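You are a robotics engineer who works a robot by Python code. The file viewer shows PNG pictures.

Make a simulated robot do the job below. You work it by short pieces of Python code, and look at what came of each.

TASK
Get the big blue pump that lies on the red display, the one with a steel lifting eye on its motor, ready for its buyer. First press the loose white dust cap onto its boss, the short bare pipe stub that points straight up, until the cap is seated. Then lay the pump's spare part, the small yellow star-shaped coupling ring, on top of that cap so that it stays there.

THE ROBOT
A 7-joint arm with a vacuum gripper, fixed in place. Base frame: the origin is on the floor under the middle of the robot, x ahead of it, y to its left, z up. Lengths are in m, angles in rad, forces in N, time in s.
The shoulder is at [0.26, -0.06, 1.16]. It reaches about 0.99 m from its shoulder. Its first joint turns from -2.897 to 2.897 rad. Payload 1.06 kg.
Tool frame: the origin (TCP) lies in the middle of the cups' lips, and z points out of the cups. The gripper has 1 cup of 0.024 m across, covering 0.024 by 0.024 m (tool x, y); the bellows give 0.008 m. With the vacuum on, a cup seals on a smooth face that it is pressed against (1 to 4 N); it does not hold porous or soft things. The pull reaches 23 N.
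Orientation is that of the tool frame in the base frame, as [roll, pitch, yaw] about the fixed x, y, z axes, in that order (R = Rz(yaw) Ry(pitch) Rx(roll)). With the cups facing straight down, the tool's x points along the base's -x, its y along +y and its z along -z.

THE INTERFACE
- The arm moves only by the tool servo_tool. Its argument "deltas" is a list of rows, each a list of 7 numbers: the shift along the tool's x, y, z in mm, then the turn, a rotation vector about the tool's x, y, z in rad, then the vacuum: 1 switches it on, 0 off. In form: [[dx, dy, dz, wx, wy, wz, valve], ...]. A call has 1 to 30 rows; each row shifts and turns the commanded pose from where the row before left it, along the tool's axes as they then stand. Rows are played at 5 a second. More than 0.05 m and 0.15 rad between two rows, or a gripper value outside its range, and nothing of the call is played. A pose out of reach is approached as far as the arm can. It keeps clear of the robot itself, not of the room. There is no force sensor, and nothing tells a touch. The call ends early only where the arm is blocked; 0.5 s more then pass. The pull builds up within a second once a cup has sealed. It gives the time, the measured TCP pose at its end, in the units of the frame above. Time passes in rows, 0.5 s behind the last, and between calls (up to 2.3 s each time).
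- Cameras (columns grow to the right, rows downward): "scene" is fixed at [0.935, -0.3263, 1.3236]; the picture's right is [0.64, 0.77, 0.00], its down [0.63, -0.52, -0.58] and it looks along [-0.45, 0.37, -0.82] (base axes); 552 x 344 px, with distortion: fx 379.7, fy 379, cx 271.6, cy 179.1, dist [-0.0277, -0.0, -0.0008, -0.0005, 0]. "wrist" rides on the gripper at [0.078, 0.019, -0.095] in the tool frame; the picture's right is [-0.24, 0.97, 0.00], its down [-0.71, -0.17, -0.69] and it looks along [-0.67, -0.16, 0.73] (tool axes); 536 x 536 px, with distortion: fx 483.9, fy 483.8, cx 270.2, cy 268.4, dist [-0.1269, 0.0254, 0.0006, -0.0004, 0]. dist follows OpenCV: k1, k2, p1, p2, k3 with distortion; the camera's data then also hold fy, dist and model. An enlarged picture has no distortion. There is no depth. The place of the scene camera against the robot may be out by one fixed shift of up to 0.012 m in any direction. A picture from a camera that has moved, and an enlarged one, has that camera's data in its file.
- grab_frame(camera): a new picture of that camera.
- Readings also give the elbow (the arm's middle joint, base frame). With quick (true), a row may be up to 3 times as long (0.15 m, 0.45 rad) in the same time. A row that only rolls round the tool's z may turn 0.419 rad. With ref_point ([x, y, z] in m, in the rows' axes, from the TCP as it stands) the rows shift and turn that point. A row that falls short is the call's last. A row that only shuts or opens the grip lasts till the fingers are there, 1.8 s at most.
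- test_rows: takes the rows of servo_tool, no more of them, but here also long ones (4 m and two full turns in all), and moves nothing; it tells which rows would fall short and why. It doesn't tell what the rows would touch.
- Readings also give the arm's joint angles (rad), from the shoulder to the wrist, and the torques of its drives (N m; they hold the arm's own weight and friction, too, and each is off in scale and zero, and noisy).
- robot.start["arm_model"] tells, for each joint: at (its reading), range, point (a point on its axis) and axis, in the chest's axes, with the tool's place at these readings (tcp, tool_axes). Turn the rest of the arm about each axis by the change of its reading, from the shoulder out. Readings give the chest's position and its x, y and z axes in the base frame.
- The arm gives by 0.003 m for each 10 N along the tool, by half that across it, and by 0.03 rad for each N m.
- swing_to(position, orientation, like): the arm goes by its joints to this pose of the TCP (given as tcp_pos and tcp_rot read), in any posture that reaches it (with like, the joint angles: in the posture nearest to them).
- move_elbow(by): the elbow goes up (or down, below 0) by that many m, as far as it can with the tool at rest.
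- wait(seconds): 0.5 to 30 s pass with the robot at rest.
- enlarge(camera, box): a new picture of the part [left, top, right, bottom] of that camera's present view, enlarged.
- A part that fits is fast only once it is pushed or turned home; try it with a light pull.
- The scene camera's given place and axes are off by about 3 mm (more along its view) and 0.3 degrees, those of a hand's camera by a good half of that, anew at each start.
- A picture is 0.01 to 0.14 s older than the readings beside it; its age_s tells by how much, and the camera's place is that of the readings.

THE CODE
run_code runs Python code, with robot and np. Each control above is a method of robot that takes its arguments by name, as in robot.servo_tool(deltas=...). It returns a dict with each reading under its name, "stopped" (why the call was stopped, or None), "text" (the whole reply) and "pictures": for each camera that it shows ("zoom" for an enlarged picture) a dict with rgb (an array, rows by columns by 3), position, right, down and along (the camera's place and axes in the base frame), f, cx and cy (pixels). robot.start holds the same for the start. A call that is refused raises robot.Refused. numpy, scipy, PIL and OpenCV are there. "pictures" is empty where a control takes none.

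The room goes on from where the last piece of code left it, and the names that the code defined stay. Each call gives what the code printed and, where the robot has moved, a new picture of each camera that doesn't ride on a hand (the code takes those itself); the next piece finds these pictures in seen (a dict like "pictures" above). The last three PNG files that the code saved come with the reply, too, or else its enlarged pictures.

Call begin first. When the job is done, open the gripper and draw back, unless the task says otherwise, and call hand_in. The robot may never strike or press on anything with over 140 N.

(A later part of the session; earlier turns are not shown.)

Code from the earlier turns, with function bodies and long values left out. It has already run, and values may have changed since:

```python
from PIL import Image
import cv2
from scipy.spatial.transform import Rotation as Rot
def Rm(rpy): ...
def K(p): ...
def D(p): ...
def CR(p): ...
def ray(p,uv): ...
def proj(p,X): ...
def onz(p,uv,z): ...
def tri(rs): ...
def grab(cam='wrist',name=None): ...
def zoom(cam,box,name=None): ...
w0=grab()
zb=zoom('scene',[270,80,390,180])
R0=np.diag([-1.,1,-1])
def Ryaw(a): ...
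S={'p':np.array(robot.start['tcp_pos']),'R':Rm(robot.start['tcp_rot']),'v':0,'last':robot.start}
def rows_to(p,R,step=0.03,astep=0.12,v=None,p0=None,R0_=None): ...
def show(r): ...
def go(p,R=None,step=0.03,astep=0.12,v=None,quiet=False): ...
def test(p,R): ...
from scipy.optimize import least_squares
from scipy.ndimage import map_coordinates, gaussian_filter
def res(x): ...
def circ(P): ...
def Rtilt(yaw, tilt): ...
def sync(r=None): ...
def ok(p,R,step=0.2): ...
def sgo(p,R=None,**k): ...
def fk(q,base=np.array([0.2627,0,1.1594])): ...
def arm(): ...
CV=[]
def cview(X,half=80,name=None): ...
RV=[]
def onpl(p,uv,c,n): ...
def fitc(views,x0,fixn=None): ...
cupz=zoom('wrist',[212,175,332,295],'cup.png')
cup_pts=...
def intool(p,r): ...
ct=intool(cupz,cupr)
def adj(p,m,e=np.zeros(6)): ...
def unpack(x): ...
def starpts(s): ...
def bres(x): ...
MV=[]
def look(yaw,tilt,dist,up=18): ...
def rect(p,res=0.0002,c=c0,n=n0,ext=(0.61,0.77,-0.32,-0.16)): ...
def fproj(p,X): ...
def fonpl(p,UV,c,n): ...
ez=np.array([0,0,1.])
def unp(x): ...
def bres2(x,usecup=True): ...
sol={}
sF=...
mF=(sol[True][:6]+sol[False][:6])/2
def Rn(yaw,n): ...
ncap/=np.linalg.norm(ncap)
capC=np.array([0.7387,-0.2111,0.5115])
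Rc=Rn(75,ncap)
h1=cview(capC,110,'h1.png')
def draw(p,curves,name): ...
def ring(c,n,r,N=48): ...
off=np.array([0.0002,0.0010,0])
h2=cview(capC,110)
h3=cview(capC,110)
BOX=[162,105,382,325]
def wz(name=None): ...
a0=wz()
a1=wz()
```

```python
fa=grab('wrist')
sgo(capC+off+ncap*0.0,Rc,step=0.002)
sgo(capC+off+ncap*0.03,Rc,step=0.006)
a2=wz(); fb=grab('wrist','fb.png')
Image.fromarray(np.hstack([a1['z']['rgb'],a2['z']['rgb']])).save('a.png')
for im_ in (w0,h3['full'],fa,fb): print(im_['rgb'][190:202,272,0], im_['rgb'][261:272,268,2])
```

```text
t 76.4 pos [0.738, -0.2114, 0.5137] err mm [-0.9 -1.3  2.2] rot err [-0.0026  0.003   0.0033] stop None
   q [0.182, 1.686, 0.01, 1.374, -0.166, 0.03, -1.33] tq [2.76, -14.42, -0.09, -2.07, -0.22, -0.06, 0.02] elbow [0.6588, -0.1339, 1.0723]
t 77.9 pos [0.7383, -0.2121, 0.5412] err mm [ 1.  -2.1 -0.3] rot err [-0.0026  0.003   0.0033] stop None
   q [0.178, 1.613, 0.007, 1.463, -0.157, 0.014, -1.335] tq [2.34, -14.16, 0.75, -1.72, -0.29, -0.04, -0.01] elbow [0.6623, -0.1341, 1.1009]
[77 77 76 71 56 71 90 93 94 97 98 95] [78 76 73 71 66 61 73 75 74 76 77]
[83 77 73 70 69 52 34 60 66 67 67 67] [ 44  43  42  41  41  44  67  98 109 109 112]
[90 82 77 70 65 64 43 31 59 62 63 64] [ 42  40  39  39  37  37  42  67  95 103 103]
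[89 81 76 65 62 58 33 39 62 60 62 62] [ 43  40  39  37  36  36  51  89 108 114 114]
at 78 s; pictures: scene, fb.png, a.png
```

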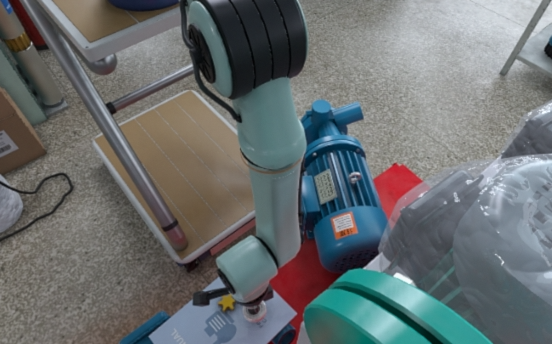

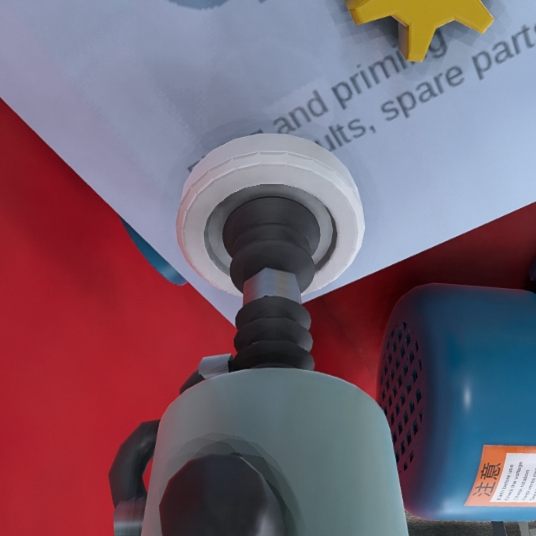

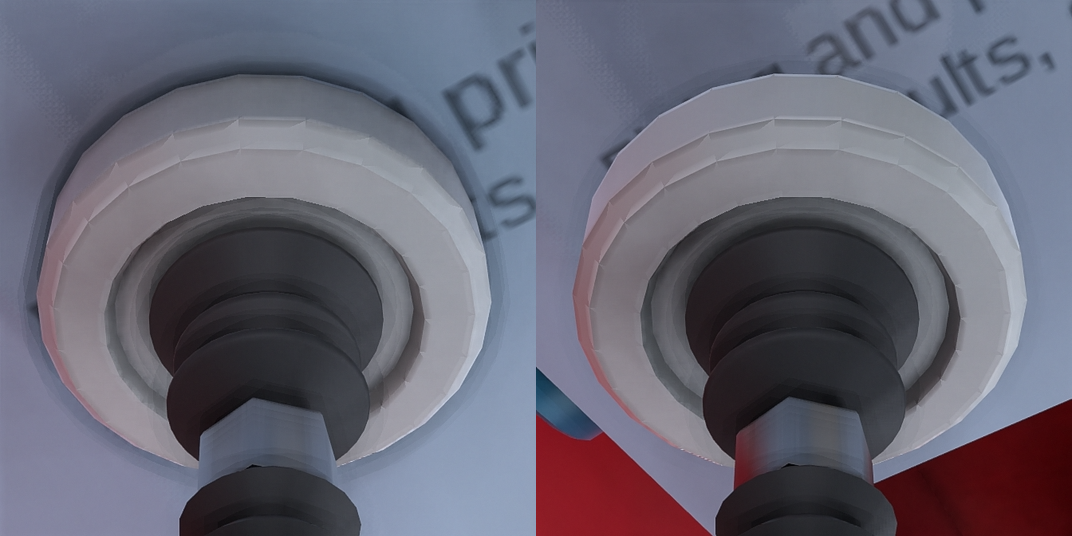

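```python
sgo([0.70,-0.20,0.66],Ryaw(75),step=0.02); arm()
sgo([0.56,0.05,0.70],Ryaw(40),step=0.025); arm()
sgo([0.3864,0.3197,0.68],Ryaw(0),step=0.025); arm()
sgo([0.3864,0.3197,0.60],Ryaw(0),step=0.02); arm()
a3=wz('a3.png'); f3=grab('wrist','f3.png')
```

```text
t 79.8 pos [0.6998, -0.2003, 0.6618] err mm [-0.2 -0.3  1.8] rot err [-0.005  -0.0034  0.0016] stop None
   q [0.155, 1.314, -0.005, 1.834, -0.12, -0.01, -1.346] tq [2.08, -13.82, 0.31, -2.02, -0.28, -0.02, -0.01] elbow [0.6659, -0.1239, 1.2254]
   forearm end [ 0.704 -0.12   0.86 ] j5 [ 0.705 -0.131  1.109]
t 83.0 pos [0.5602, 0.0492, 0.6988] err mm [ 0.2 -0.8 -1.2] rot err [-0.0074  0.0016  0.0045] stop None
   q [-0.33, 1.237, 0.175, 2.131, 0.679, -0.274, -0.972] tq [2.79, -13.55, 0.2, -1.16, -0.51, -0.08, -0.09] elbow [0.6409, 0.0804, 1.2594]
   forearm end [0.583 0.128 0.898] j5 [0.645 0.1   1.138]
t 86.1 pos [0.388, 0.3196, 0.679] err mm [ 1.6 -0.1 -1. ] rot err [-0.0016  0.     -0.0046] stop None
   q [-0.78, 1.382, 0.492, 1.813, 1.517, -0.485, -0.623] tq [3.39, -15.16, -0.21, -1.52, -0.71, 0.06, 0.01] elbow [0.541, 0.2446, 1.2022]
   forearm end [0.436 0.383 0.878] j5 [0.523 0.305 1.099]
t 87.3 pos [0.3863, 0.3193, 0.5979] err mm [-0.1 -0.4 -2.1] rot err [-0.0016  0.     -0.0036] stop None
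   q [-0.822, 1.557, 0.445, 1.644, 1.449, -0.45, -0.604] tq [2.51, -14.56, 0.07, -1.66, -0.44, 0.03, -0.11] elbow [0.5281, 0.2535, 1.1315]
   forearm end [0.434 0.385 0.798] j5 [0.515 0.313 1.023]
at 87 s; pictures: scene, a3.png, f3.png
```

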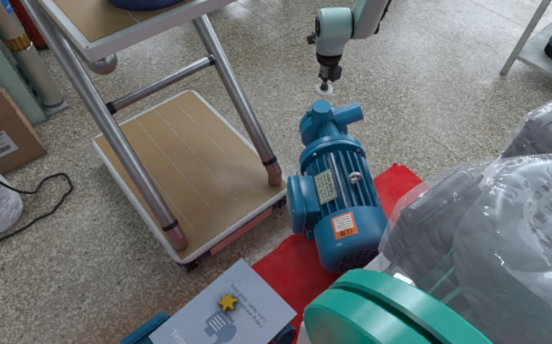

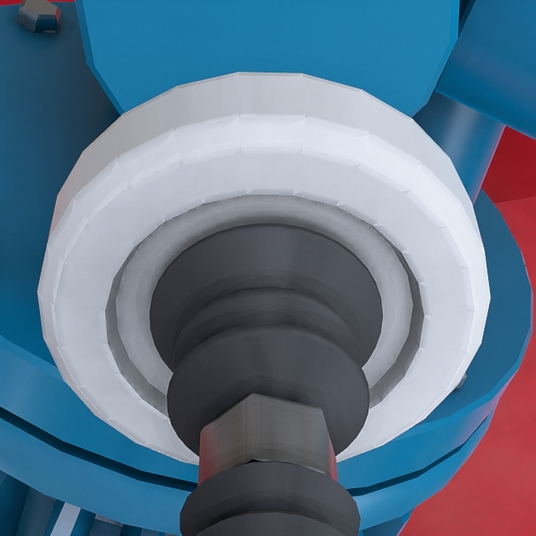

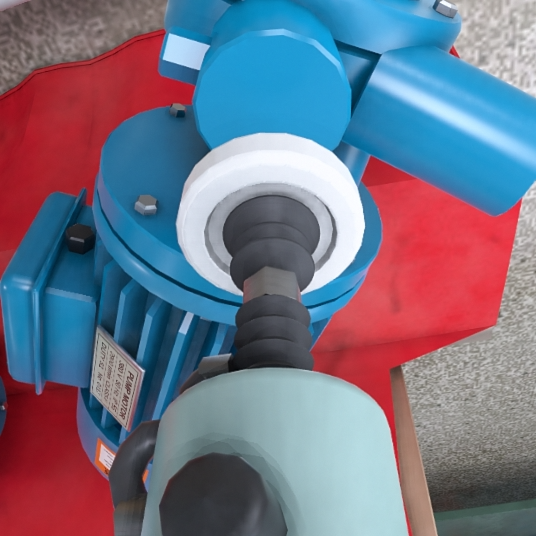

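```python
TC=intool(a3['z'],a3['r'])
# average the camera's place in the tool over many readings
allT=[intool(v['z'],v['r']) for v in MV+CV+RV]
print(np.std([t['position'] for t in allT],0),np.mean([t['position'] for t in allT],0),TC['position'])
tc=adj(TC,mF)
inner=[(246,190),(294,191),(338,201),(378,221),(409,253),(425,290),(426,331),(411,371),(201,199),(160,220),(129,251),(105,330),(116,368),(141,403)]
outer=[(241,114),(305,115),(369,132),(175,128),(117,157),(73,198),(45,247),(38,296),(490,299),(484,249),(477,348),(45,345),(66,386)]
bot=[(238,72),(303,73),(364,90),(177,86),(121,115),(79,156),(457,165)]
for z in (-0.004,-0.003,-0.002,-0.001): print(z,circ([onz(tc,u,z) for u in inner]))
for z in (-0.002,-0.001,0,0.001): print(z,circ([onz(tc,u,z) for u in outer]))
for z in (0.007,0.008,0.009,0.010): print(z,circ([onz(tc,u,z) for u in bot]))
print('cup',circ([onz(adj(ct,mF),uv,0) for uv in cup_pts]))
bossC=np.array([0.3864,0.3197,0.5295])
sgo(bossC+[0,0,0.025],Ryaw(0),step=0.01)
a4=dict(z=zoom('wrist',[142,45,402,305]),r=S['last'])
draw(adj(a4['z'],mF),[(ring(bossC-[0,0,0.002],ez,0.0295),(255,0,0))],'a4.png')
zoom('scene',[285,75,365,135],'z5.png');
```

```text
[0.0008 0.0009 0.001 ] [ 0.0784  0.0187 -0.0953] [ 0.0789  0.019  -0.0966]
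-0.004 (array([ 0.0011, -0.0005]), np.float64(0.017342947975940267), np.float64(0.00019299845901190113))
-0.003 (array([ 0.0003, -0.0007]), np.float64(0.017526271583557726), np.float64(0.00019503854895622618))
-0.002 (array([-0.0006, -0.0009]), np.float64(0.017709595191175206), np.float64(0.00019707863890055144))
-0.001 (array([-0.0014, -0.001 ]), np.float64(0.01789291879879267), np.float64(0.0001991187288448753))
-0.002 (array([ 0.0012, -0.0007]), np.float64(0.02426574986438493), np.float64(0.00017439949500672313))
-0.001 (array([ 0.0004, -0.0009]), np.float64(0.024516940518866905), np.float64(0.00017620481829312083))
0 (array([-0.0004, -0.0011]), np.float64(0.024768131173348872), np.float64(0.0001780101415795174))
0.001 (array([-0.0012, -0.0012]), np.float64(0.025019321827830846), np.float64(0.0001798154648659159))
0.007 (array([ 0.0006, -0.0006]), np.float64(0.024445736873043942), np.float64(1.3853211183665178e-05))
0.008 (array([-0.0001, -0.0008]), np.float64(0.024677224199746738), np.float64(1.3984393272377294e-05))
0.009 (array([-0.0008, -0.001 ]), np.float64(0.024908711526449537), np.float64(1.4115575361089665e-05))
0.01 (array([-0.0015, -0.0011]), np.float64(0.025140198853152322), np.float64(1.4246757449807038e-05))
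cup (array([0.0004, 0.0004]), np.float64(0.012590528763454354), np.float64(4.166438155186025e-05))
t 88.7 pos [0.3871, 0.3177, 0.5541] err mm [ 0.7 -2.  -0.4] rot err [-0.0016  0.     -0.0036] stop None
   q [-0.836, 1.656, 0.426, 1.534, 1.445, -0.428, -0.632] tq [2.5, -13.82, 0.03, -1.84, -0.42, -0.06, -0.11] elbow [0.5238, 0.2543, 1.0889]
at 89 s; pictures: scene, a4.png, z5.png
```

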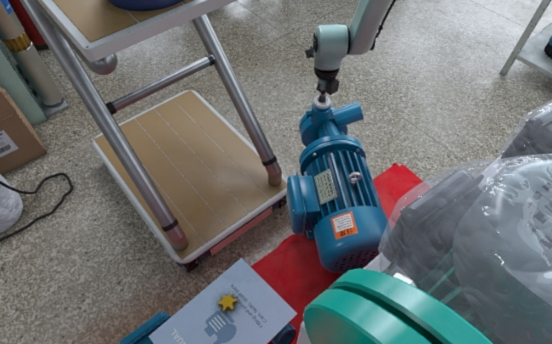

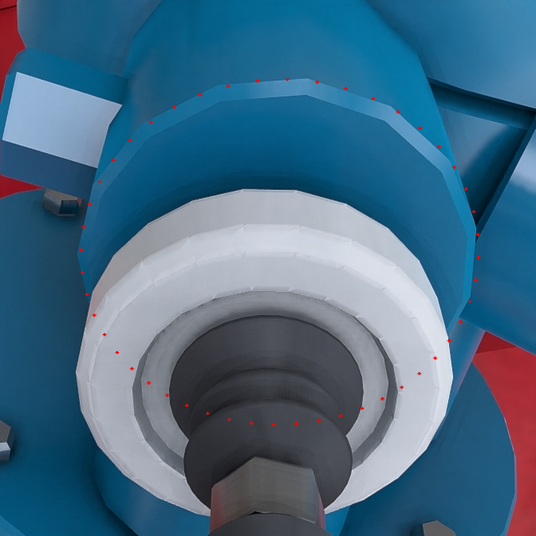

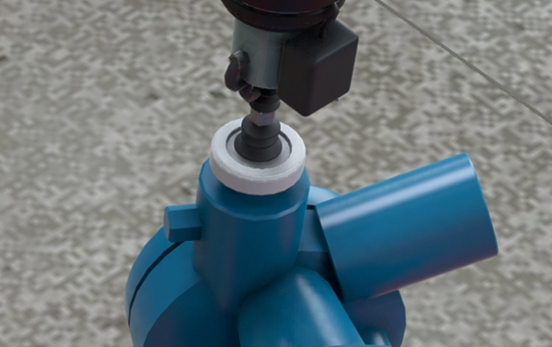

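```python
Tp=np.mean([t['position'] for t in allT],0)
TR=Rot.from_matrix([CR(t) for t in allT]).mean().as_matrix()
def tcp_from_cam(p):
    R=CR(p)@TR.T; return np.array(p['position'])-R@Tp,R
def nomtool(p):
    q=dict(p);q['position']=Tp;q['right'],q['down'],q['along']=TR.T;return q
def fit_r(p,P,r,z0):
    f=least_squares(lambda x:(np.linalg.norm(fonpl(p,P,x,ez)-x,axis=1)-r)*1000,z0,x_scale=1e-3); return f.x,np.std(f.fun)
ctn=adj(nomtool(cupz),mF); print('cup',circ([onz(ctn,uv,0) for uv in cup_pts]))
tcn=adj(nomtool(a3['z']),mF)
print('inner',fit_r(tcn,inner,0.0176,[0,0,0]));print('outer',fit_r(tcn,outer,0.0246,[0,0,0]));print('bot',fit_r(tcn,bot,0.0246,[0,0,0.008]))
p=adj(a4['z'],mF); print('tcp by cam',tcp_from_cam(a4['z'])[0],Rot.from_matrix(tcp_from_cam(a4['z'])[1]@R0.T).as_rotvec())
bp=[(307,78),(227,85),(158,120),(79,255),(387,105),(445,155),(476,226),(472,298)]
cb=[(244,188),(299,190),(350,205),(192,199),(143,225),(108,259),(395,233),(429,270)]
print('boss',fit_r(p,bp,0.0295,bossC),circ([onz(p,u,0.5275) for u in bp]))
print('capbot',fit_r(p,cb,0.0246,bossC+[0,0,0.016]))
```

```text
cup (array([-0.0005, -0.0008]), np.float64(0.01272275631123723), np.float64(4.401159819663465e-05))
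inner (array([-0.0005, -0.0011, -0.0014]), np.float64(0.2002384054163623))
outer (array([-0.0004, -0.0013,  0.0005]), np.float64(0.18260263888495895))
bot (array([-0.0003, -0.0011,  0.0089]), np.float64(0.014450570738121265))
tcp by cam [0.3867 0.3184 0.5541] [-0.0009 -0.0003 -0.0041]
boss (array([0.3861, 0.3197, 0.5282]), np.float64(0.2048818072213483)) (array([0.3866, 0.3197]), np.float64(0.029662310342826324), np.float64(0.00020608263228531607))
capbot (array([0.3862, 0.3174, 0.5467]), np.float64(0.05612685962202997))
at 89 s; pictures: none, as the robot has not moved
```

```python
aim=np.array([0.3862,0.3220,0.5430])
sgo(aim,Ryaw(0),step=0.004)
B2=[132,70,412,350]
a5=dict(z=zoom('wrist',B2,'a5.png'),r=S['last'])
print('tcp by cam',tcp_from_cam(a5['z'])[0])
zoom('scene',[295,80,345,125],'z5.png');
```

```text
t 89.6 pos [0.3871, 0.3214, 0.5429] err mm [ 0.9 -0.6 -0.1] rot err [-0.0016  0.     -0.0036] stop None
   q [-0.84, 1.684, 0.424, 1.494, 1.464, -0.426, -0.661] tq [2.87, -14.61, 0.14, -1.07, -0.58, 0.01, 0.01] elbow [0.5171, 0.2524, 1.076]
tcp by cam [0.3861 0.3213 0.5427]
at 90 s; pictures: scene, a5.png, z5.png
```

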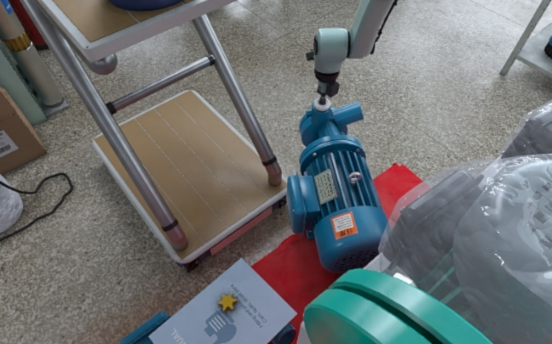

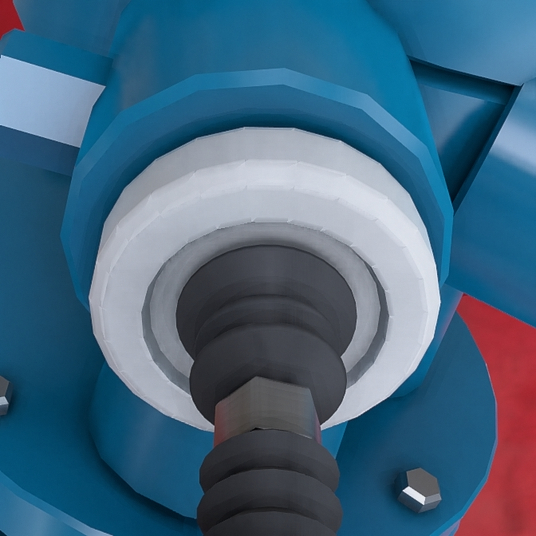

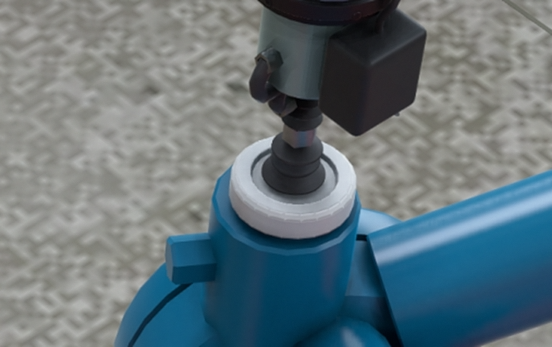

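```python
p=adj(a5['z'],mF)
bp=[(283,68),(203,73),(132,107),(79,164),(60,235),(365,94),(425,145),(453,210),(448,281)]
cb=[(246,127),(296,128),(343,142),(198,137),(155,160),(124,191),(385,168),(414,203)]
print('boss',fit_r(p,bp,0.0295,bossC))
print('capbot',fit_r(p,cb,0.0246,bossC+[0,0,0.016]))
def prof(p):
    # rows (at the middle column) of strong edges
    a=p['rgb'][:, 262:274].astype(float).mean(1); g=np.abs(np.gradient(gaussian_filter(a,(0.8,0)),axis=0)).sum(1)
    out=[]
    for i in range(30,400):
        if g[i]>g[i-1] and g[i]>=g[i+1] and g[i]>12: out.append(round(i+0.5*(g[i-1]-g[i+1])/(g[i-1]-2*g[i]+g[i+1]),1))
    return [float(o) for o in out]
print(prof(a5['z']))
aim=np.array([0.3862,0.3215,0.5430]); L=[]
for z in (0.541,0.539,0.537):
    aim[2]=z; r=sgo(aim.copy(),Ryaw(0),step=0.002); p=zoom('wrist',B2); L.append(p)
    print(z,'tcp by cam',tcp_from_cam(p)[0],prof(p))
Image.fromarray(np.hstack([l['rgb'] for l in L])).save('a.png')
```

```text
boss (array([0.3856, 0.3193, 0.5287]), np.float64(0.1215429439052485))
capbot (array([0.3879, 0.3197, 0.5308]), np.float64(0.030002161372805137))
[68.6, 84.9, 113.4, 126.9, 159.5, 217.7, 221.7, 237.6, 243.9, 246.8, 293.0, 297.7, 325.6, 378.5]
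t 90.3 pos [0.3866, 0.3206, 0.5407] err mm [ 0.4 -0.9 -0.3] rot err [-0.0016  0.     -0.0036] stop None
   q [-0.841, 1.689, 0.422, 1.492, 1.457, -0.424, -0.654] tq [2.52, -14.8, -0.38, -0.81, -0.39, -0.15, 0.04] elbow [0.517, 0.2518, 1.0721]
0.541 tcp by cam [0.3858 0.3209 0.5414] [76.8, 93.2, 127.1, 159.6, 217.7, 221.6, 237.6, 243.8, 246.7, 293.0, 297.7, 325.7, 378.6]
t 90.6 pos [0.3844, 0.321, 0.5391] err mm [-1.8 -0.5  0.1] rot err [-0.0006  0.002  -0.0036] stop None
   q [-0.841, 1.691, 0.424, 1.491, 1.456, -0.422, -0.651] tq [3.05, -13.73, -1.6, -3.45, -1.05, -0.54, 0.05] elbow [0.5165, 0.2537, 1.0757]
0.539 tcp by cam [0.3852 0.3215 0.5405] [85.6, 102.1, 127.3, 134.6, 160.4, 218.3, 222.0, 237.5, 244.0, 246.9, 293.1, 297.9, 326.0, 378.7]
t 91.2 pos [0.3845, 0.3196, 0.5379] err mm [-1.7 -1.9  0.9] rot err [ 0.0016  0.001  -0.0026] stop None
   q [-0.843, 1.695, 0.424, 1.489, 1.452, -0.421, -0.649] tq [4.38, -13.22, -3.6, -3.86, -1.26, -0.84, -0.08] elbow [0.519, 0.253, 1.0714]
0.537 tcp by cam [0.3845 0.3201 0.5385] [89.4, 105.9, 129.3, 162.2, 220.5, 224.1, 240.8, 246.1, 249.2, 295.0, 299.9, 328.3, 381.8]
at 91 s; pictures: scene, a.png
```

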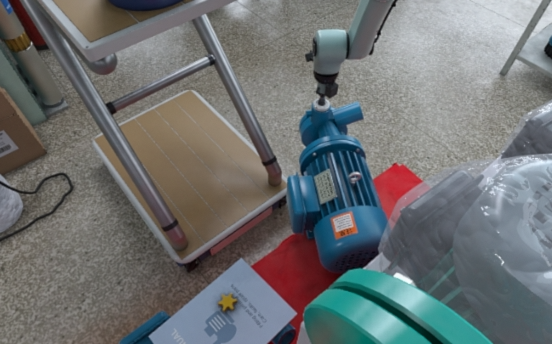

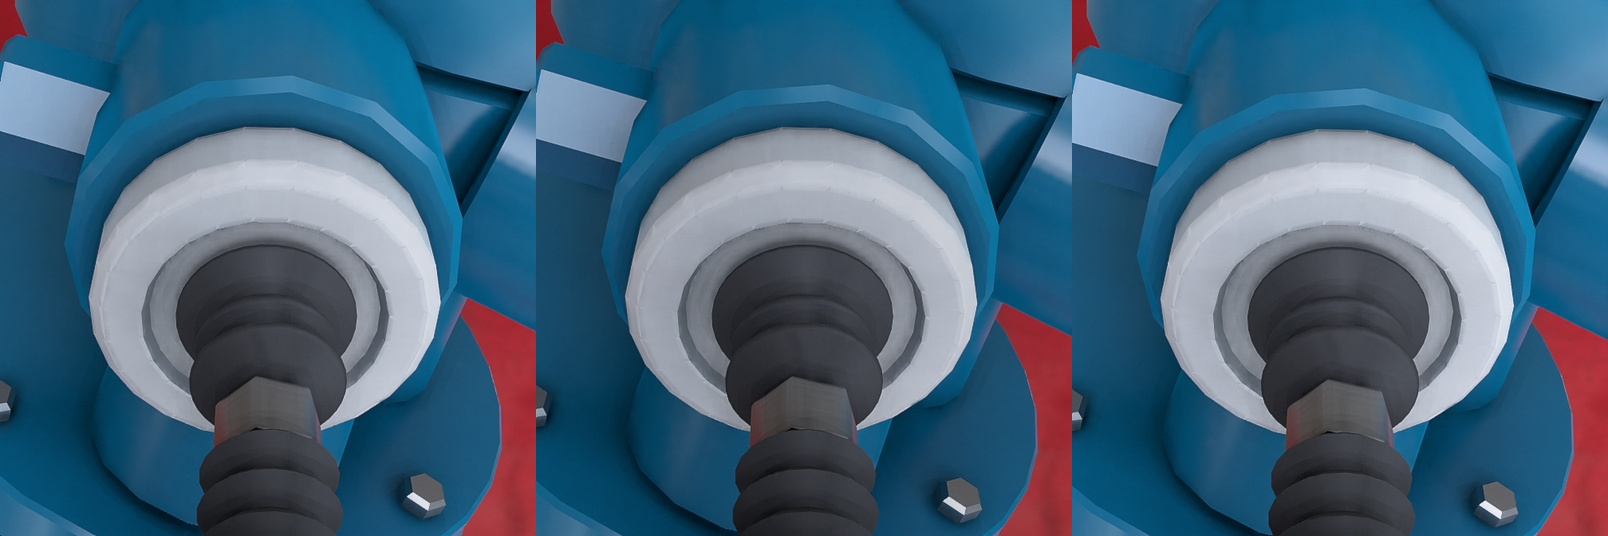

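```python
L=[]
for z in (0.535,0.533,0.531):
    aim[2]=z; r=go(aim.copy(),Ryaw(0),step=0.001); p=zoom('wrist',B2); L.append(p)
    print(z,'tcp by cam',tcp_from_cam(p)[0],prof(p))
Image.fromarray(np.hstack([l['rgb'] for l in L])).save('a.png')
zoom('scene',[295,80,345,125],'z5.png');
```

```text
t 91.8 pos [0.3834, 0.3203, 0.538] err mm [-2.8 -1.2  3. ] rot err [ 0.0016  0.001  -0.0026] stop None
   q [-0.843, 1.696, 0.424, 1.485, 1.454, -0.421, -0.653] tq [4.81, -14.25, -2.48, -5.31, -1.48, -0.68, 0.04] elbow [0.519, 0.253, 1.0714]
0.535 tcp by cam [0.3841 0.3208 0.537 ] [91.9, 108.4, 132.0, 138.4, 164.8, 223.5, 227.2, 243.5, 249.2, 252.2, 299.0, 303.8, 332.3, 385.7]
t 92.4 pos [0.3833, 0.3211, 0.5356] err mm [-2.9 -0.4  2.6] rot err [ 0.0016  0.001  -0.0026] stop None
   q [-0.845, 1.7, 0.422, 1.482, 1.452, -0.421, -0.649] tq [5.42, -13.61, -5.15, -5.54, -1.76, -1.09, 0.03] elbow [0.5166, 0.2544, 1.0713]
0.533 tcp by cam [0.3832 0.3212 0.5365] [94.8, 111.3, 135.0, 140.7, 168.4, 227.3, 230.7, 247.5, 252.9, 256.0, 302.5, 336.7, 390.4]
t 93.1 pos [0.3812, 0.3208, 0.5342] err mm [-5.  -0.7  3.2] rot err [ 0.0016  0.001  -0.0026] stop None
   q [-0.848, 1.703, 0.422, 1.478, 1.449, -0.421, -0.646] tq [6.95, -14.02, -5.77, -7.39, -1.98, -1.36, 0.04] elbow [0.5169, 0.2589, 1.0695]
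0.531 tcp by cam [0.3827 0.3213 0.5352] [98.6, 115.3, 139.1, 172.7, 231.9, 235.2, 245.5, 250.2, 252.7, 258.0, 261.1, 307.9, 313.5, 342.4, 396.9]
at 93 s; pictures: scene, a.png, z5.png
```

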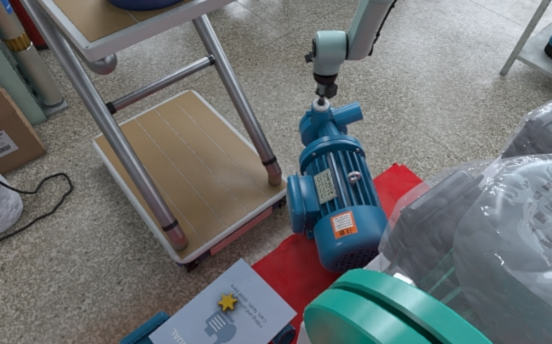

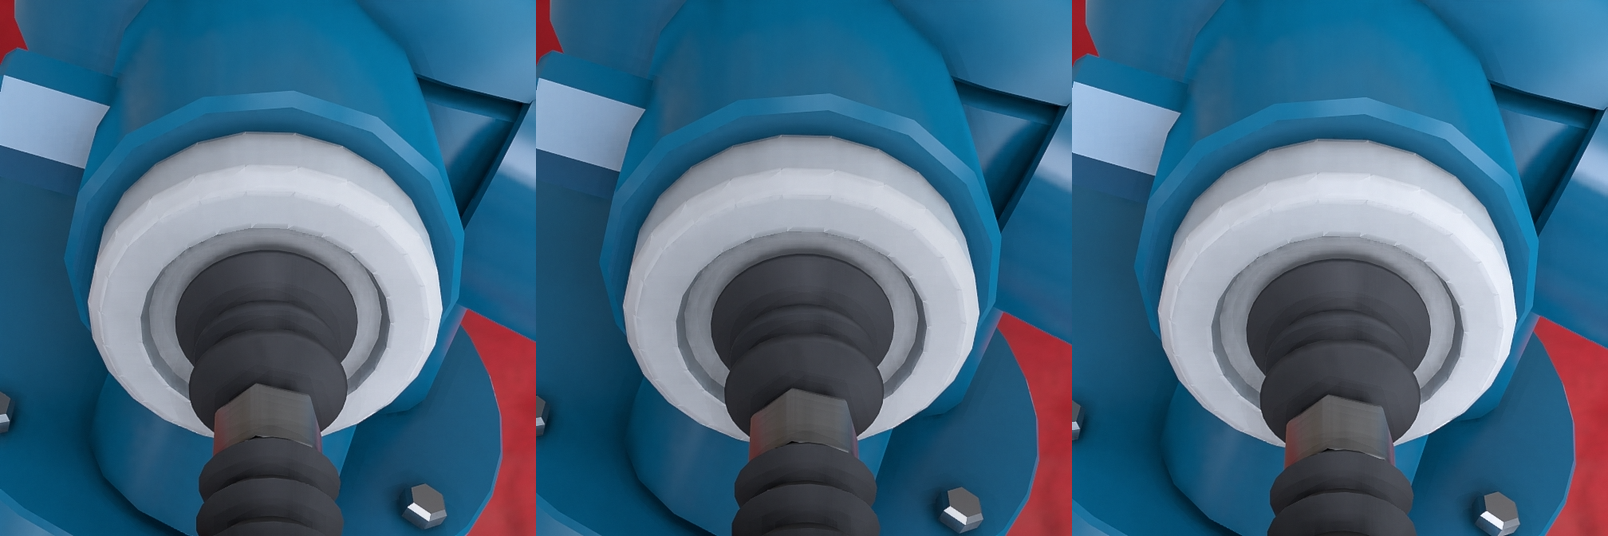

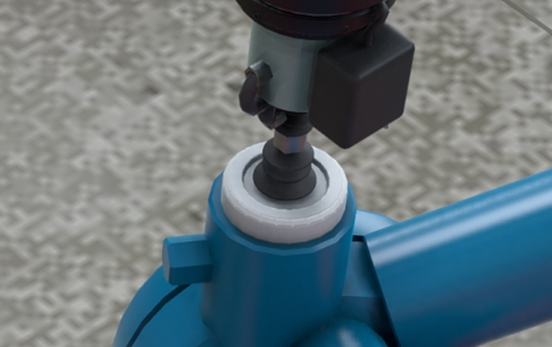

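```python
def force(r,tq0):
    P,A,tc,Rr=fk(r['joint angles']); J=np.array([np.cross(A[i],tc-P[i]) for i in range(7)])
    d=np.array(r['joint torques'])-tq0; w=np.array([.5,.5,.6,.6,.12,.12,.06])
    F=np.linalg.lstsq(-J/w[:,None],d/w,rcond=None)[0]
    return F,(-J@F-d)
tq0=np.array([2.6,-14.4,0,-1.3,-0.45,-0.04,0])
print('force on tool',force(S['last'],tq0))
sz_now=zoom('scene',[270,80,410,280],'z4.png')
def shift(a,b,c,h=14,sr=8):
    A=cv2.cvtColor(a,cv2.COLOR_RGB2GRAY).astype(np.float32);B=cv2.cvtColor(b,cv2.COLOR_RGB2GRAY).astype(np.float32)
    x,y=c; M=cv2.matchTemplate(B[y-h-sr:y+h+sr+1,x-h-sr:x+h+sr+1],A[y-h:y+h+1,x-h:x+h+1],cv2.TM_CCOEFF_NORMED)
    j,i=np.unravel_index(M[1:-1,1:-1].argmax(),M[1:-1,1:-1].shape);j+=1;i+=1
    dx=0.5*(M[j,i-1]-M[j,i+1])/(M[j,i-1]-2*M[j,i]+M[j,i+1]);dy=0.5*(M[j-1,i]-M[j+1,i])/(M[j-1,i]-2*M[j,i]+M[j+1,i])
    return np.round([i+dx-sr,j+dy-sr,M[j,i]],2)
def pumpshift():
    z=zoom('scene',[270,80,390,180])
    print('  pump shift px (1.15 px/mm):',[ (n,shift(zb['rgb'],z['rgb'],c).tolist()) for n,c in dict(plug=(200,118),stub=(380,135),bolt1=(221,260),bolt2=(372,244),eye=(360,322),floor=(470,150),cloth=(505,295)).items()])
    return z
z=pumpshift()
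Image.fromarray(np.vstack([zb['rgb'],z['rgb']])).save('a.png')
```

```text
force on tool (array([-10.7894,  -2.9361,  16.5722]), array([-0.6113, -0.1191, -0.1618,  0.2152, -0.0674, -0.0282, -0.0399]))
  pump shift px (1.15 px/mm): [('plug', [-0.99, 0.34, 0.98]), ('stub', [-1.44, -0.09, 0.98]), ('bolt1', [-1.21, -0.57, 0.97]), ('bolt2', [-1.47, -0.65, 0.97]), ('eye', [-1.96, -2.32, 0.98]), ('floor', [-0.01, 0.01, 1.0]), ('cloth', [0.01, -0.0, 1.0])]
at 93 s; pictures: z4.png, a.png
```

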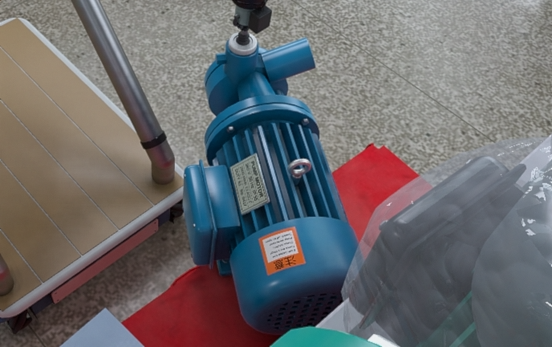

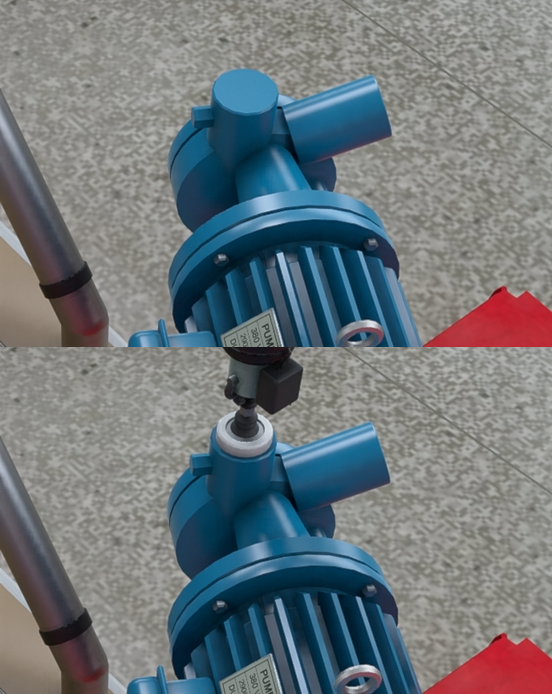

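```python
L=[]
for z in (0.535,0.539,0.541,0.5425,0.544):
    aim[2]=z; r=go(aim.copy(),Ryaw(0),step=0.0007,quiet=True); p=zoom('wrist',B2); L.append(p)
    print(z,'tcp by cam',tcp_from_cam(p)[0],'F',force(r,tq0)[0].round(1),prof(p)); pumpshift()
Image.fromarray(np.hstack([l['rgb'] for l in L[-3:]])).save('a.png')
zoom('scene',[295,80,345,125],'z5.png');
```

```text
0.535 tcp by cam [0.3833 0.3209 0.5353] F [-3.6  1.3  0.9] [102.7, 119.6, 143.3, 178.0, 237.3, 241.2, 256.5, 263.4, 266.4, 313.8, 317.4, 319.7]
  pump shift px (1.15 px/mm): [('plug', [-0.0, -0.04, 1.0]), ('stub', [0.05, 0.07, 1.0]), ('bolt1', [-0.02, -0.0, 1.0]), ('bolt2', [0.02, 0.03, 0.99]), ('eye', [-0.1, -0.07, 0.99]), ('floor', [-0.01, 0.01, 1.0]), ('cloth', [0.02, -0.0, 1.0])]
0.539 tcp by cam [0.385  0.3201 0.5362] F [-3.9  2.1 -5.5] [99.3, 116.2, 140.0, 146.5, 174.3, 233.6, 237.3, 250.3, 254.1, 259.8, 262.9, 310.3, 315.6, 345.1]
  pump shift px (1.15 px/mm): [('plug', [0.02, -0.05, 1.0]), ('stub', [0.06, 0.06, 1.0]), ('bolt1', [-0.03, -0.0, 1.0]), ('bolt2', [0.01, 0.04, 0.99]), ('eye', [-0.04, -0.04, 0.99]), ('floor', [-0.02, 0.0, 1.0]), ('cloth', [0.01, -0.01, 1.0])]
0.541 tcp by cam [0.3851 0.3208 0.5375] F [-2.1  0.1 -9.2] [95.4, 112.2, 135.8, 169.8, 228.6, 232.1, 243.1, 248.8, 255.0, 258.1, 305.2, 310.6, 339.1, 393.6]
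  pump shift px (1.15 px/mm): [('plug', [0.01, -0.05, 1.0]), ('stub', [0.06, 0.07, 1.0]), ('bolt1', [-0.01, -0.0, 1.0]), ('bolt2', [0.01, 0.03, 0.99]), ('eye', [-0.05, -0.04, 0.99]), ('floor', [-0.01, 0.0, 1.0]), ('cloth', [0.02, -0.0, 1.0])]
0.5425 tcp by cam [0.385  0.321  0.5395] F [ -4.    2.2 -12.7] [90.9, 107.5, 131.2, 164.4, 223.1, 226.7, 237.3, 243.1, 249.7, 252.6, 299.5, 304.3, 332.8, 386.6]
  pump shift px (1.15 px/mm): [('plug', [0.01, -0.04, 1.0]), ('stub', [0.08, 0.08, 1.0]), ('bolt1', [-0.02, -0.05, 1.0]), ('bolt2', [0.02, 0.02, 0.99]), ('eye', [-0.09, -0.06, 0.99]), ('floor', [-0.02, 0.01, 1.0]), ('cloth', [0.01, -0.01, 1.0])]
0.544 tcp by cam [0.3857 0.3202 0.539 ] F [ -4.5   2.8 -12.8] [86.8, 103.3, 126.8, 159.8, 218.0, 221.6, 232.4, 237.2, 244.7, 247.6, 293.7, 297.9, 379.9]
  pump shift px (1.15 px/mm): [('plug', [0.0, -0.04, 1.0]), ('stub', [0.05, 0.07, 1.0]), ('bolt1', [-0.07, -0.02, 0.99]), ('bolt2', [0.01, 0.05, 0.99]), ('eye', [-0.03, -0.04, 0.99]), ('floor', [-0.0, 0.01, 1.0]), ('cloth', [0.01, -0.0, 1.0])]
at 98 s; pictures: scene, a.png, z5.png
```

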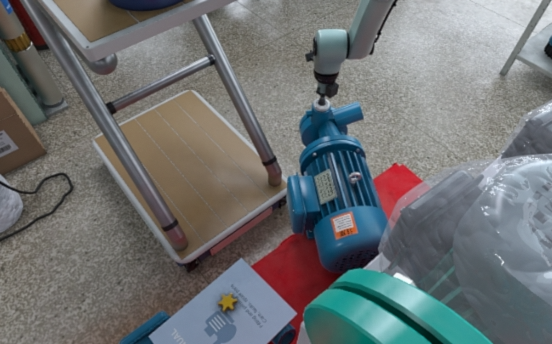

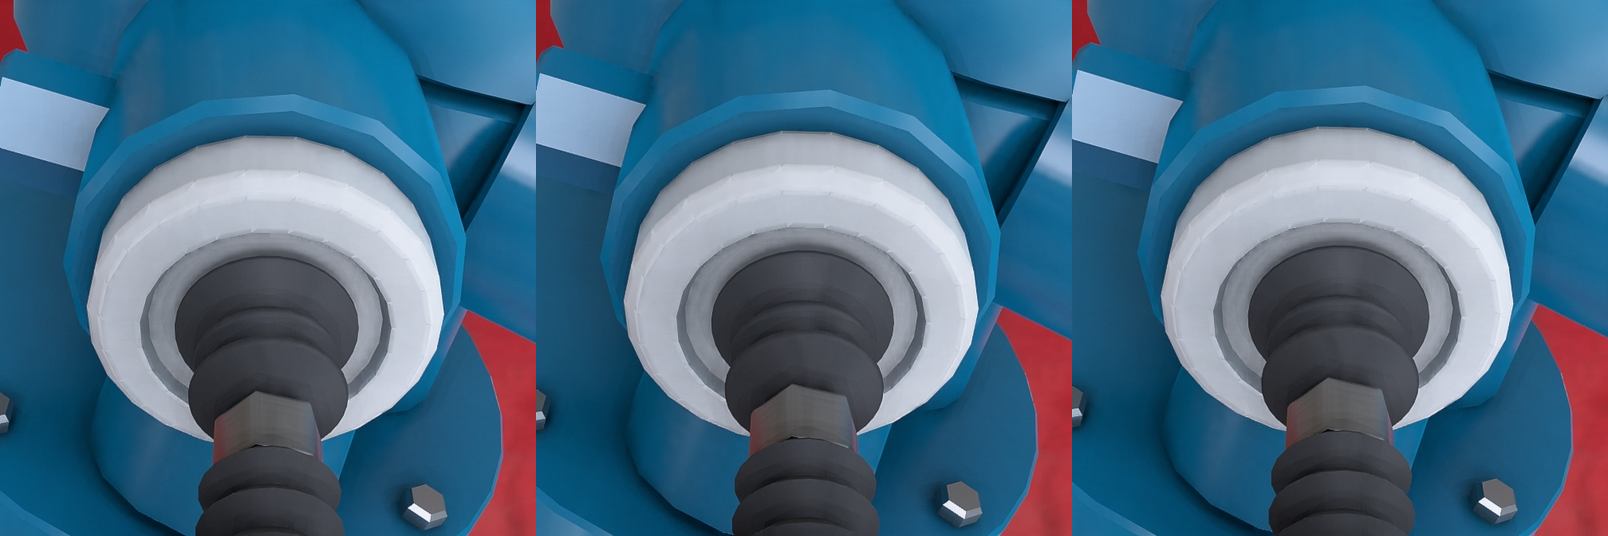

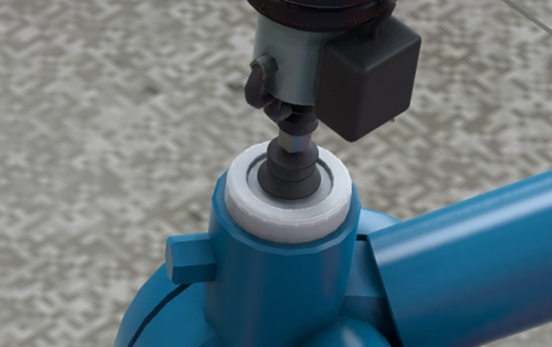

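```python
def hprof(p,row):
    a=p['rgb'][row-3:row+4].astype(float).mean(0); g=np.abs(np.gradient(gaussian_filter(a,(0.8,0)),axis=0)).sum(1)
    return [float(round(i+0.5*(g[i-1]-g[i+1])/(g[i-1]-2*g[i]+g[i+1]),1)) for i in list(range(50,130))+list(range(410,480)) if g[i]>g[i-1] and g[i]>=g[i+1] and g[i]>14]
def rep(r):
    p=zoom('wrist',B2); print('cmd',S['p'],'cam',tcp_from_cam(p)[0],'tq',r['joint torques'],'F',force(r,tq0)[0].round(1),prof(p)[:8],hprof(p,255)); return p
r=robot.wait(seconds=2); p0_=rep(r)
r=go(aim+[0,0.002,0],Ryaw(0),step=0.0007,quiet=True); p1_=rep(r)
r=go(aim+[0,0.0,0.001],Ryaw(0),step=0.0007,quiet=True); p2_=rep(r)
pumpshift()
Image.fromarray(np.hstack([l['rgb'] for l in (p0_,p1_,p2_)])).save('a.png')
```

```text
cmd [0.3862 0.3215 0.544 ] cam [0.3844 0.3201 0.5408] tq [4.27, -18.55, -1.02, -2.03, -0.68, -0.84, 0.0] F [-4.4  1.  -7.5] [80.9, 97.1, 120.4, 152.7, 210.4, 214.3, 230.7, 236.9] [69.1, 97.0, 433.6, 450.0, 458.0]
cmd [0.3862 0.3235 0.544 ] cam [0.3847 0.3209 0.5414] tq [3.87, -21.31, 0.73, -5.53, -0.89, -0.17, -0.14] F [-5.3 -5.6 -5.8] [80.9, 97.2, 120.4, 152.5, 210.4, 213.9, 230.6, 237.0] [69.3, 97.0, 433.6, 450.3, 458.3]
cmd [0.3862 0.3215 0.545 ] cam [0.3847 0.3208 0.5415] tq [5.5, -21.13, -0.15, -2.83, -0.79, -0.89, 0.08] F [ -6.   -0.4 -11.3] [80.1, 96.3, 119.7, 124.7, 151.7, 209.4, 213.0, 224.3] [69.7, 97.0, 433.9, 450.2, 458.2]
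  pump shift px (1.15 px/mm): [('plug', [0.03, -0.04, 1.0]), ('stub', [0.04, 0.02, 1.0]), ('bolt1', [-0.03, -0.02, 0.99]), ('bolt2', [0.02, 0.04, 0.99]), ('eye', [-0.03, -0.03, 0.99]), ('floor', [-0.01, 0.0, 1.0]), ('cloth', [0.01, -0.01, 1.0])]
at 102 s; pictures: scene, a.png
```

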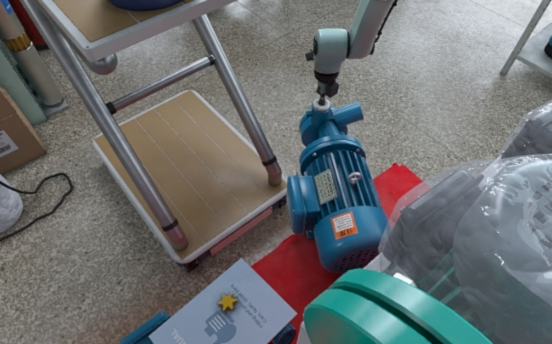

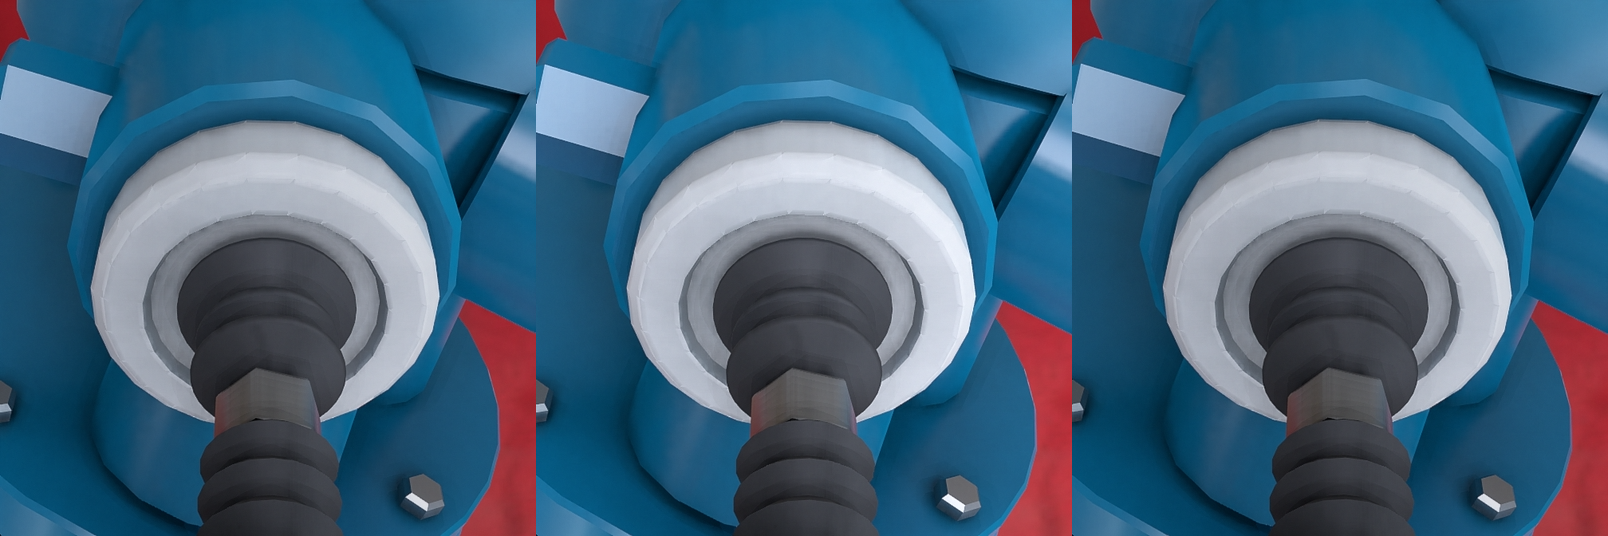

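```python
r=go([0.3855,0.3213,0.5415],Ryaw(0),step=0.001,quiet=True); rep(r)
r=go([0.3855,0.3213,0.5415],Ryaw(0),v=0,quiet=True)
r=robot.wait(seconds=1.5); rep(r)
r=go([0.3855,0.3213,0.548],Ryaw(0),step=0.0015); rep(r)
sgo([0.3864,0.3197,0.60],Ryaw(0),step=0.01)
k0=dict(z=zoom('wrist',[170,0,380,210],'k0.png'),r=S['last'])
zoom('scene',[295,80,345,125],'z5.png'); pumpshift();
```

```text
cmd [0.3855 0.3213 0.5415] cam [0.3858 0.3204 0.5417] tq [4.6, -16.01, -1.55, -3.14, -0.93, -0.72, 0.01] F [-4.5 -0.3  0.8] [80.9, 97.1, 120.4, 152.5, 210.4, 214.1, 230.9, 237.2] [69.0, 97.0, 433.9, 450.3, 458.4]
cmd [0.3855 0.3213 0.5415] cam [0.3865 0.3215 0.542 ] tq [2.82, -21.98, 3.46, -0.78, 0.07, 0.05, 0.04] F [ -0.2  -0.8 -19.6] [76.8, 93.1, 116.4, 148.3, 207.0, 210.2, 230.2, 234.7] [68.4, 94.4, 433.8, 449.5, 457.4]
t 106.4 pos [0.3864, 0.3201, 0.5466] err mm [ 0.9 -1.2 -1.4] rot err [-0.0016  0.005  -0.0016] stop None
   q [-0.838, 1.674, 0.424, 1.513, 1.457, -0.422, -0.653] tq [2.72, -22.64, 4.4, -0.51, 0.2, 0.06, 0.08] elbow [0.5214, 0.2553, 1.0835]
cmd [0.3855 0.3213 0.548 ] cam [0.385  0.3203 0.5475] tq [2.72, -22.64, 4.4, -0.51, 0.2, 0.06, 0.08] F [  0.3  -0.6 -22.5] [55.0, 70.7, 93.3, 100.6, 123.0, 179.8, 183.3, 186.5] [83.6, 98.0, 109.8, 112.9, 422.1, 435.8, 445.9, 453.3]
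t 108.0 pos [0.3874, 0.318, 0.6006] err mm [ 1.  -1.7  0.6] rot err [-0.0016  0.003   0.0004] stop None
   q [-0.81, 1.555, 0.45, 1.649, 1.447, -0.452, -0.614] tq [2.94, -23.43, 4.33, -0.13, 0.17, 0.13, -0.04] elbow [0.5359, 0.2508, 1.1306]
  pump shift px (1.15 px/mm): [('plug', [0.0, -0.03, 1.0]), ('stub', [0.08, 0.09, 1.0]), ('bolt1', [-0.06, -0.02, 1.0]), ('bolt2', [0.01, 0.05, 1.0]), ('eye', [-0.09, -0.07, 0.99]), ('floor', [-0.02, 0.0, 1.0]), ('cloth', [0.02, -0.01, 1.0])]
at 108 s; pictures: scene, k0.png, z5.png
```

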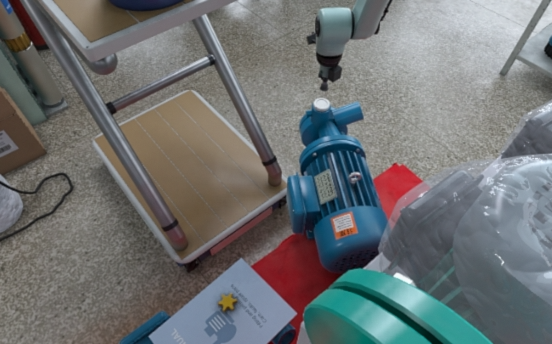

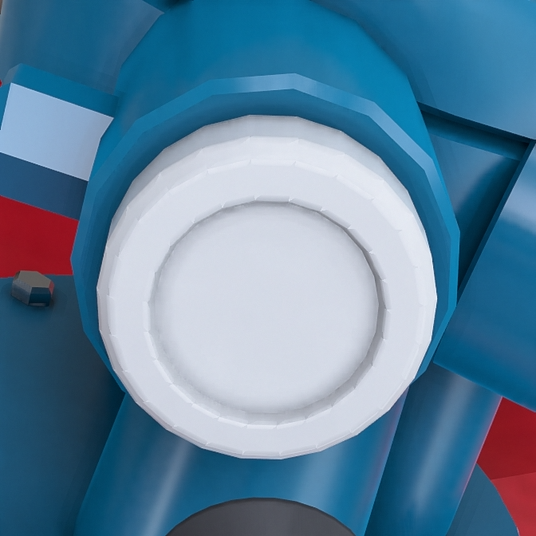

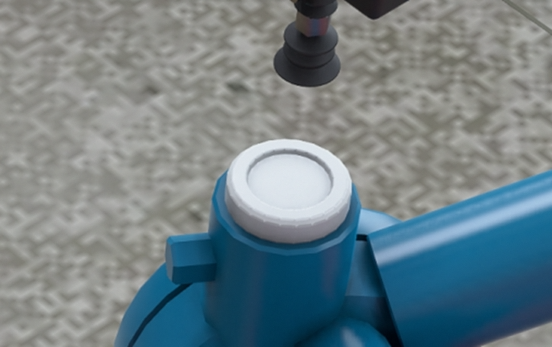

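```python
p=adj(k0['z'],mF)
ki=[(256,195),(292,197),(326,211),(356,234),(379,268),(390,307),(385,345),(366,378),(334,407),(297,421),(258,423),(219,416),(185,399),(160,370),(147,336),(145,298),(153,263),(171,232),(221,203)]
print('cap on boss',fit_r(p,ki,0.0176,[0.386,0.32,0.542]),circ([onz(p,u,0.542) for u in ki]))
nst=np.array([-0.063,-0.004,1.]);nst/=np.linalg.norm(nst)
starC=np.array([0.6799,-0.2402,0.5058])
Rs=Rn(75,nst)
sgo([0.3864,0.3197,0.70],Ryaw(0),step=0.03)
sgo([0.56,0.05,0.70],Ryaw(40)); arm()
sgo([0.67,-0.23,0.64],Rs); arm()
sgo(starC+nst*0.05,Rs,step=0.02); arm()
s1=cview(starC,85)
sF2=sF.copy(); sF2[2]=0.505
draw(adj(s1['z'],mF),[(starpts(sF2),(255,0,0)),(ring(starC,nst,0.012),(0,0,255))],'s1.png')
sgo(starC+nst*0.02,Rs,step=0.01); arm()
s2=cview(starC,100)
draw(adj(s2['z'],mF),[(starpts(sF2),(255,0,0)),(ring(starC,nst,0.012),(0,0,255))],'s2.png')
print(tcp_from_cam(s1['z'])[0]-(starC+nst*0.05),tcp_from_cam(s2['z'])[0]-S['p'])
```

```text
cap on boss (array([0.3863, 0.3183, 0.5405]), np.float64(0.226204804957476)) (array([0.3856, 0.3185]), np.float64(0.017431553986065374), np.float64(0.00022405873819234727))
t 109.2 pos [0.3861, 0.3206, 0.7001] err mm [-0.3  0.9  0.1] rot err [-0.0004  0.003   0.0004] stop None
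   q [-0.768, 1.337, 0.508, 1.854, 1.546, -0.489, -0.646] tq [3.49, -23.02, 4.68, -1.3, 0.31, -0.06, 0.0] elbow [0.5402, 0.2382, 1.2201]
t 111.9 pos [0.5612, 0.0483, 0.6996] err mm [ 1.2 -1.7 -0.4] rot err [-0.0065  0.0037  0.0015] stop None
   q [-0.323, 1.232, 0.175, 2.133, 0.684, -0.269, -0.983] tq [3.08, -21.37, 0.8, 0.94, 0.08, -0.07, -0.05] elbow [0.6407, 0.0745, 1.26]
   forearm end [0.585 0.126 0.899] j5 [0.646 0.097 1.14 ]
t 114.6 pos [0.6705, -0.2323, 0.6413] err mm [ 0.5 -2.3  1.3] rot err [-0.0034  0.0032 -0.003 ] stop None
   q [0.246, 1.358, -0.007, 1.876, -0.134, -0.152, -1.421] tq [2.68, -23.64, -1.04, -1.64, -0.16, -0.01, -0.08] elbow [0.6591, -0.1596, 1.2114]
   forearm end [ 0.668 -0.153  0.84 ] j5 [ 0.689 -0.169  1.088]
t 116.1 pos [0.6761, -0.2411, 0.5566] err mm [-0.7 -0.7  0.9] rot err [-0.0029  0.0051 -0.0009] stop None
   q [0.262, 1.562, -0.009, 1.656, -0.18, -0.136, -1.391] tq [2.61, -23.7, -2.42, -1.07, -0.08, -0.1, -0.06] elbow [0.6579, -0.1659, 1.1234]
   forearm end [ 0.673 -0.162  0.756] j5 [ 0.69  -0.177  1.004]
t 117.1 pos [0.6779, -0.2426, 0.5281] err mm [-0.7 -2.3  2.3] rot err [-0.0029  0.0051 -0.0009] stop None
   q [0.264, 1.634, -0.009, 1.574, -0.194, -0.126, -1.377] tq [3.2, -22.54, -1.97, -1.79, -0.22, -0.02, -0.07] elbow [0.6571, -0.167, 1.0958]
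   forearm end [ 0.672 -0.163  0.726] j5 [ 0.688 -0.177  0.975]
[-0.0011 -0.0006  0.0013] [-0.0016 -0.0008  0.0009]
at 117 s; pictures: scene, s1.png, s2.png
```

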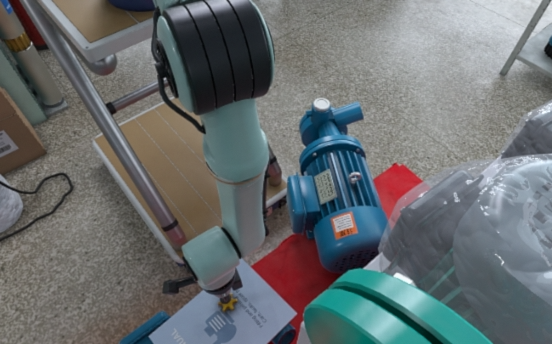

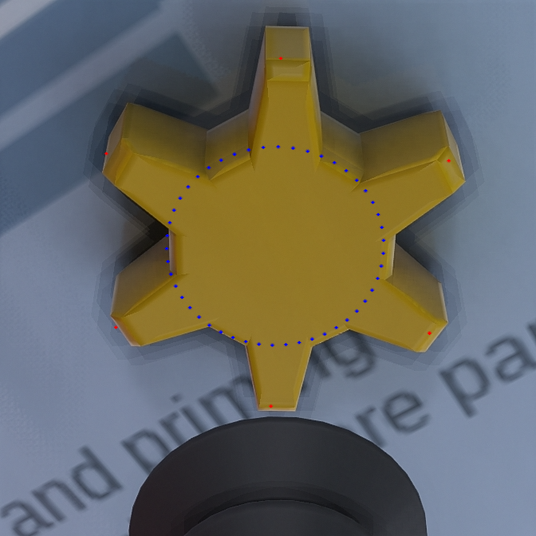

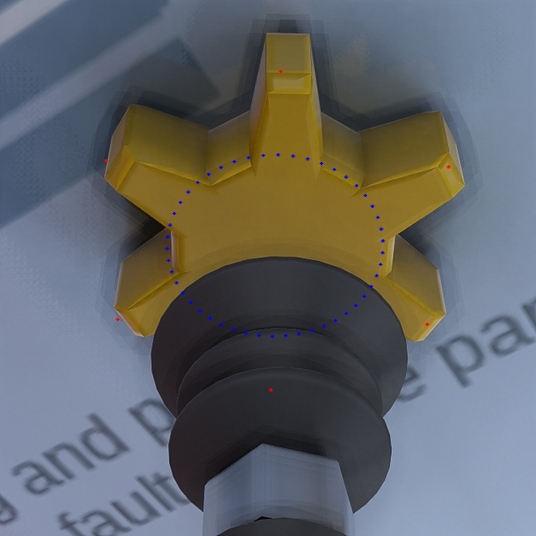

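```python
cupT=np.array([-0.0005,-0.0008,0])
def cup_world(p):
    t,R=tcp_from_cam(p); return t+R@cupT
tips1=[(288,62),(454,163),(437,336),(278,410),(121,329),(113,158)]
tips2=[(289,73),(456,171),(437,327),None,(125,323),(112,165)]
X1=np.array([onpl(adj(s1['z'],mF),u,np.array([0.68,-0.24,0.505]),nst) for u in tips1]); print(X1.mean(0),np.linalg.norm(X1-X1.mean(0),axis=1))
X2=np.array([onpl(adj(s2['z'],mF),tips2[i],np.array([0.68,-0.24,0.505]),nst) for i in (1,2,4,5)]); print(X2.mean(0))
starT=(X1.mean(0)+X2.mean(0))/2+nst*0.001
cw=cup_world(s2['z']); e=starT-cw; e-=nst*(e@nst); print('lateral',e)
offs=e.copy()
sgo(starC+offs+nst*0.003,Rs,step=0.004)
s3=cview(starC,100)
cw=cup_world(s3['z']); print('cup-star',cw-starT)
draw(adj(s3['z'],mF),[(X1,(255,0,0)),(ring(cw-nst*((cw-starT)@nst),nst,0.0127),(0,0,255))],'s3.png')
```

```text
[ 0.6795 -0.2394  0.505 ] [0.021  0.021  0.0212 0.0212 0.0211 0.021 ]
[ 0.6794 -0.2393  0.505 ]
lateral [0.0001 0.0014 0.    ]
t 118.5 pos [0.68, -0.2404, 0.5094] err mm [ 0.2 -1.6  0.6] rot err [-0.0029  0.0051 -0.0009] stop None
   q [0.26, 1.676, -0.007, 1.522, -0.201, -0.117, -1.367] tq [3.01, -23.46, -1.64, -0.88, -0.08, -0.05, 0.01] elbow [0.6557, -0.1647, 1.0763]
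cup-star [0.0002 0.     0.0046]
at 118 s; pictures: scene, s3.png
```

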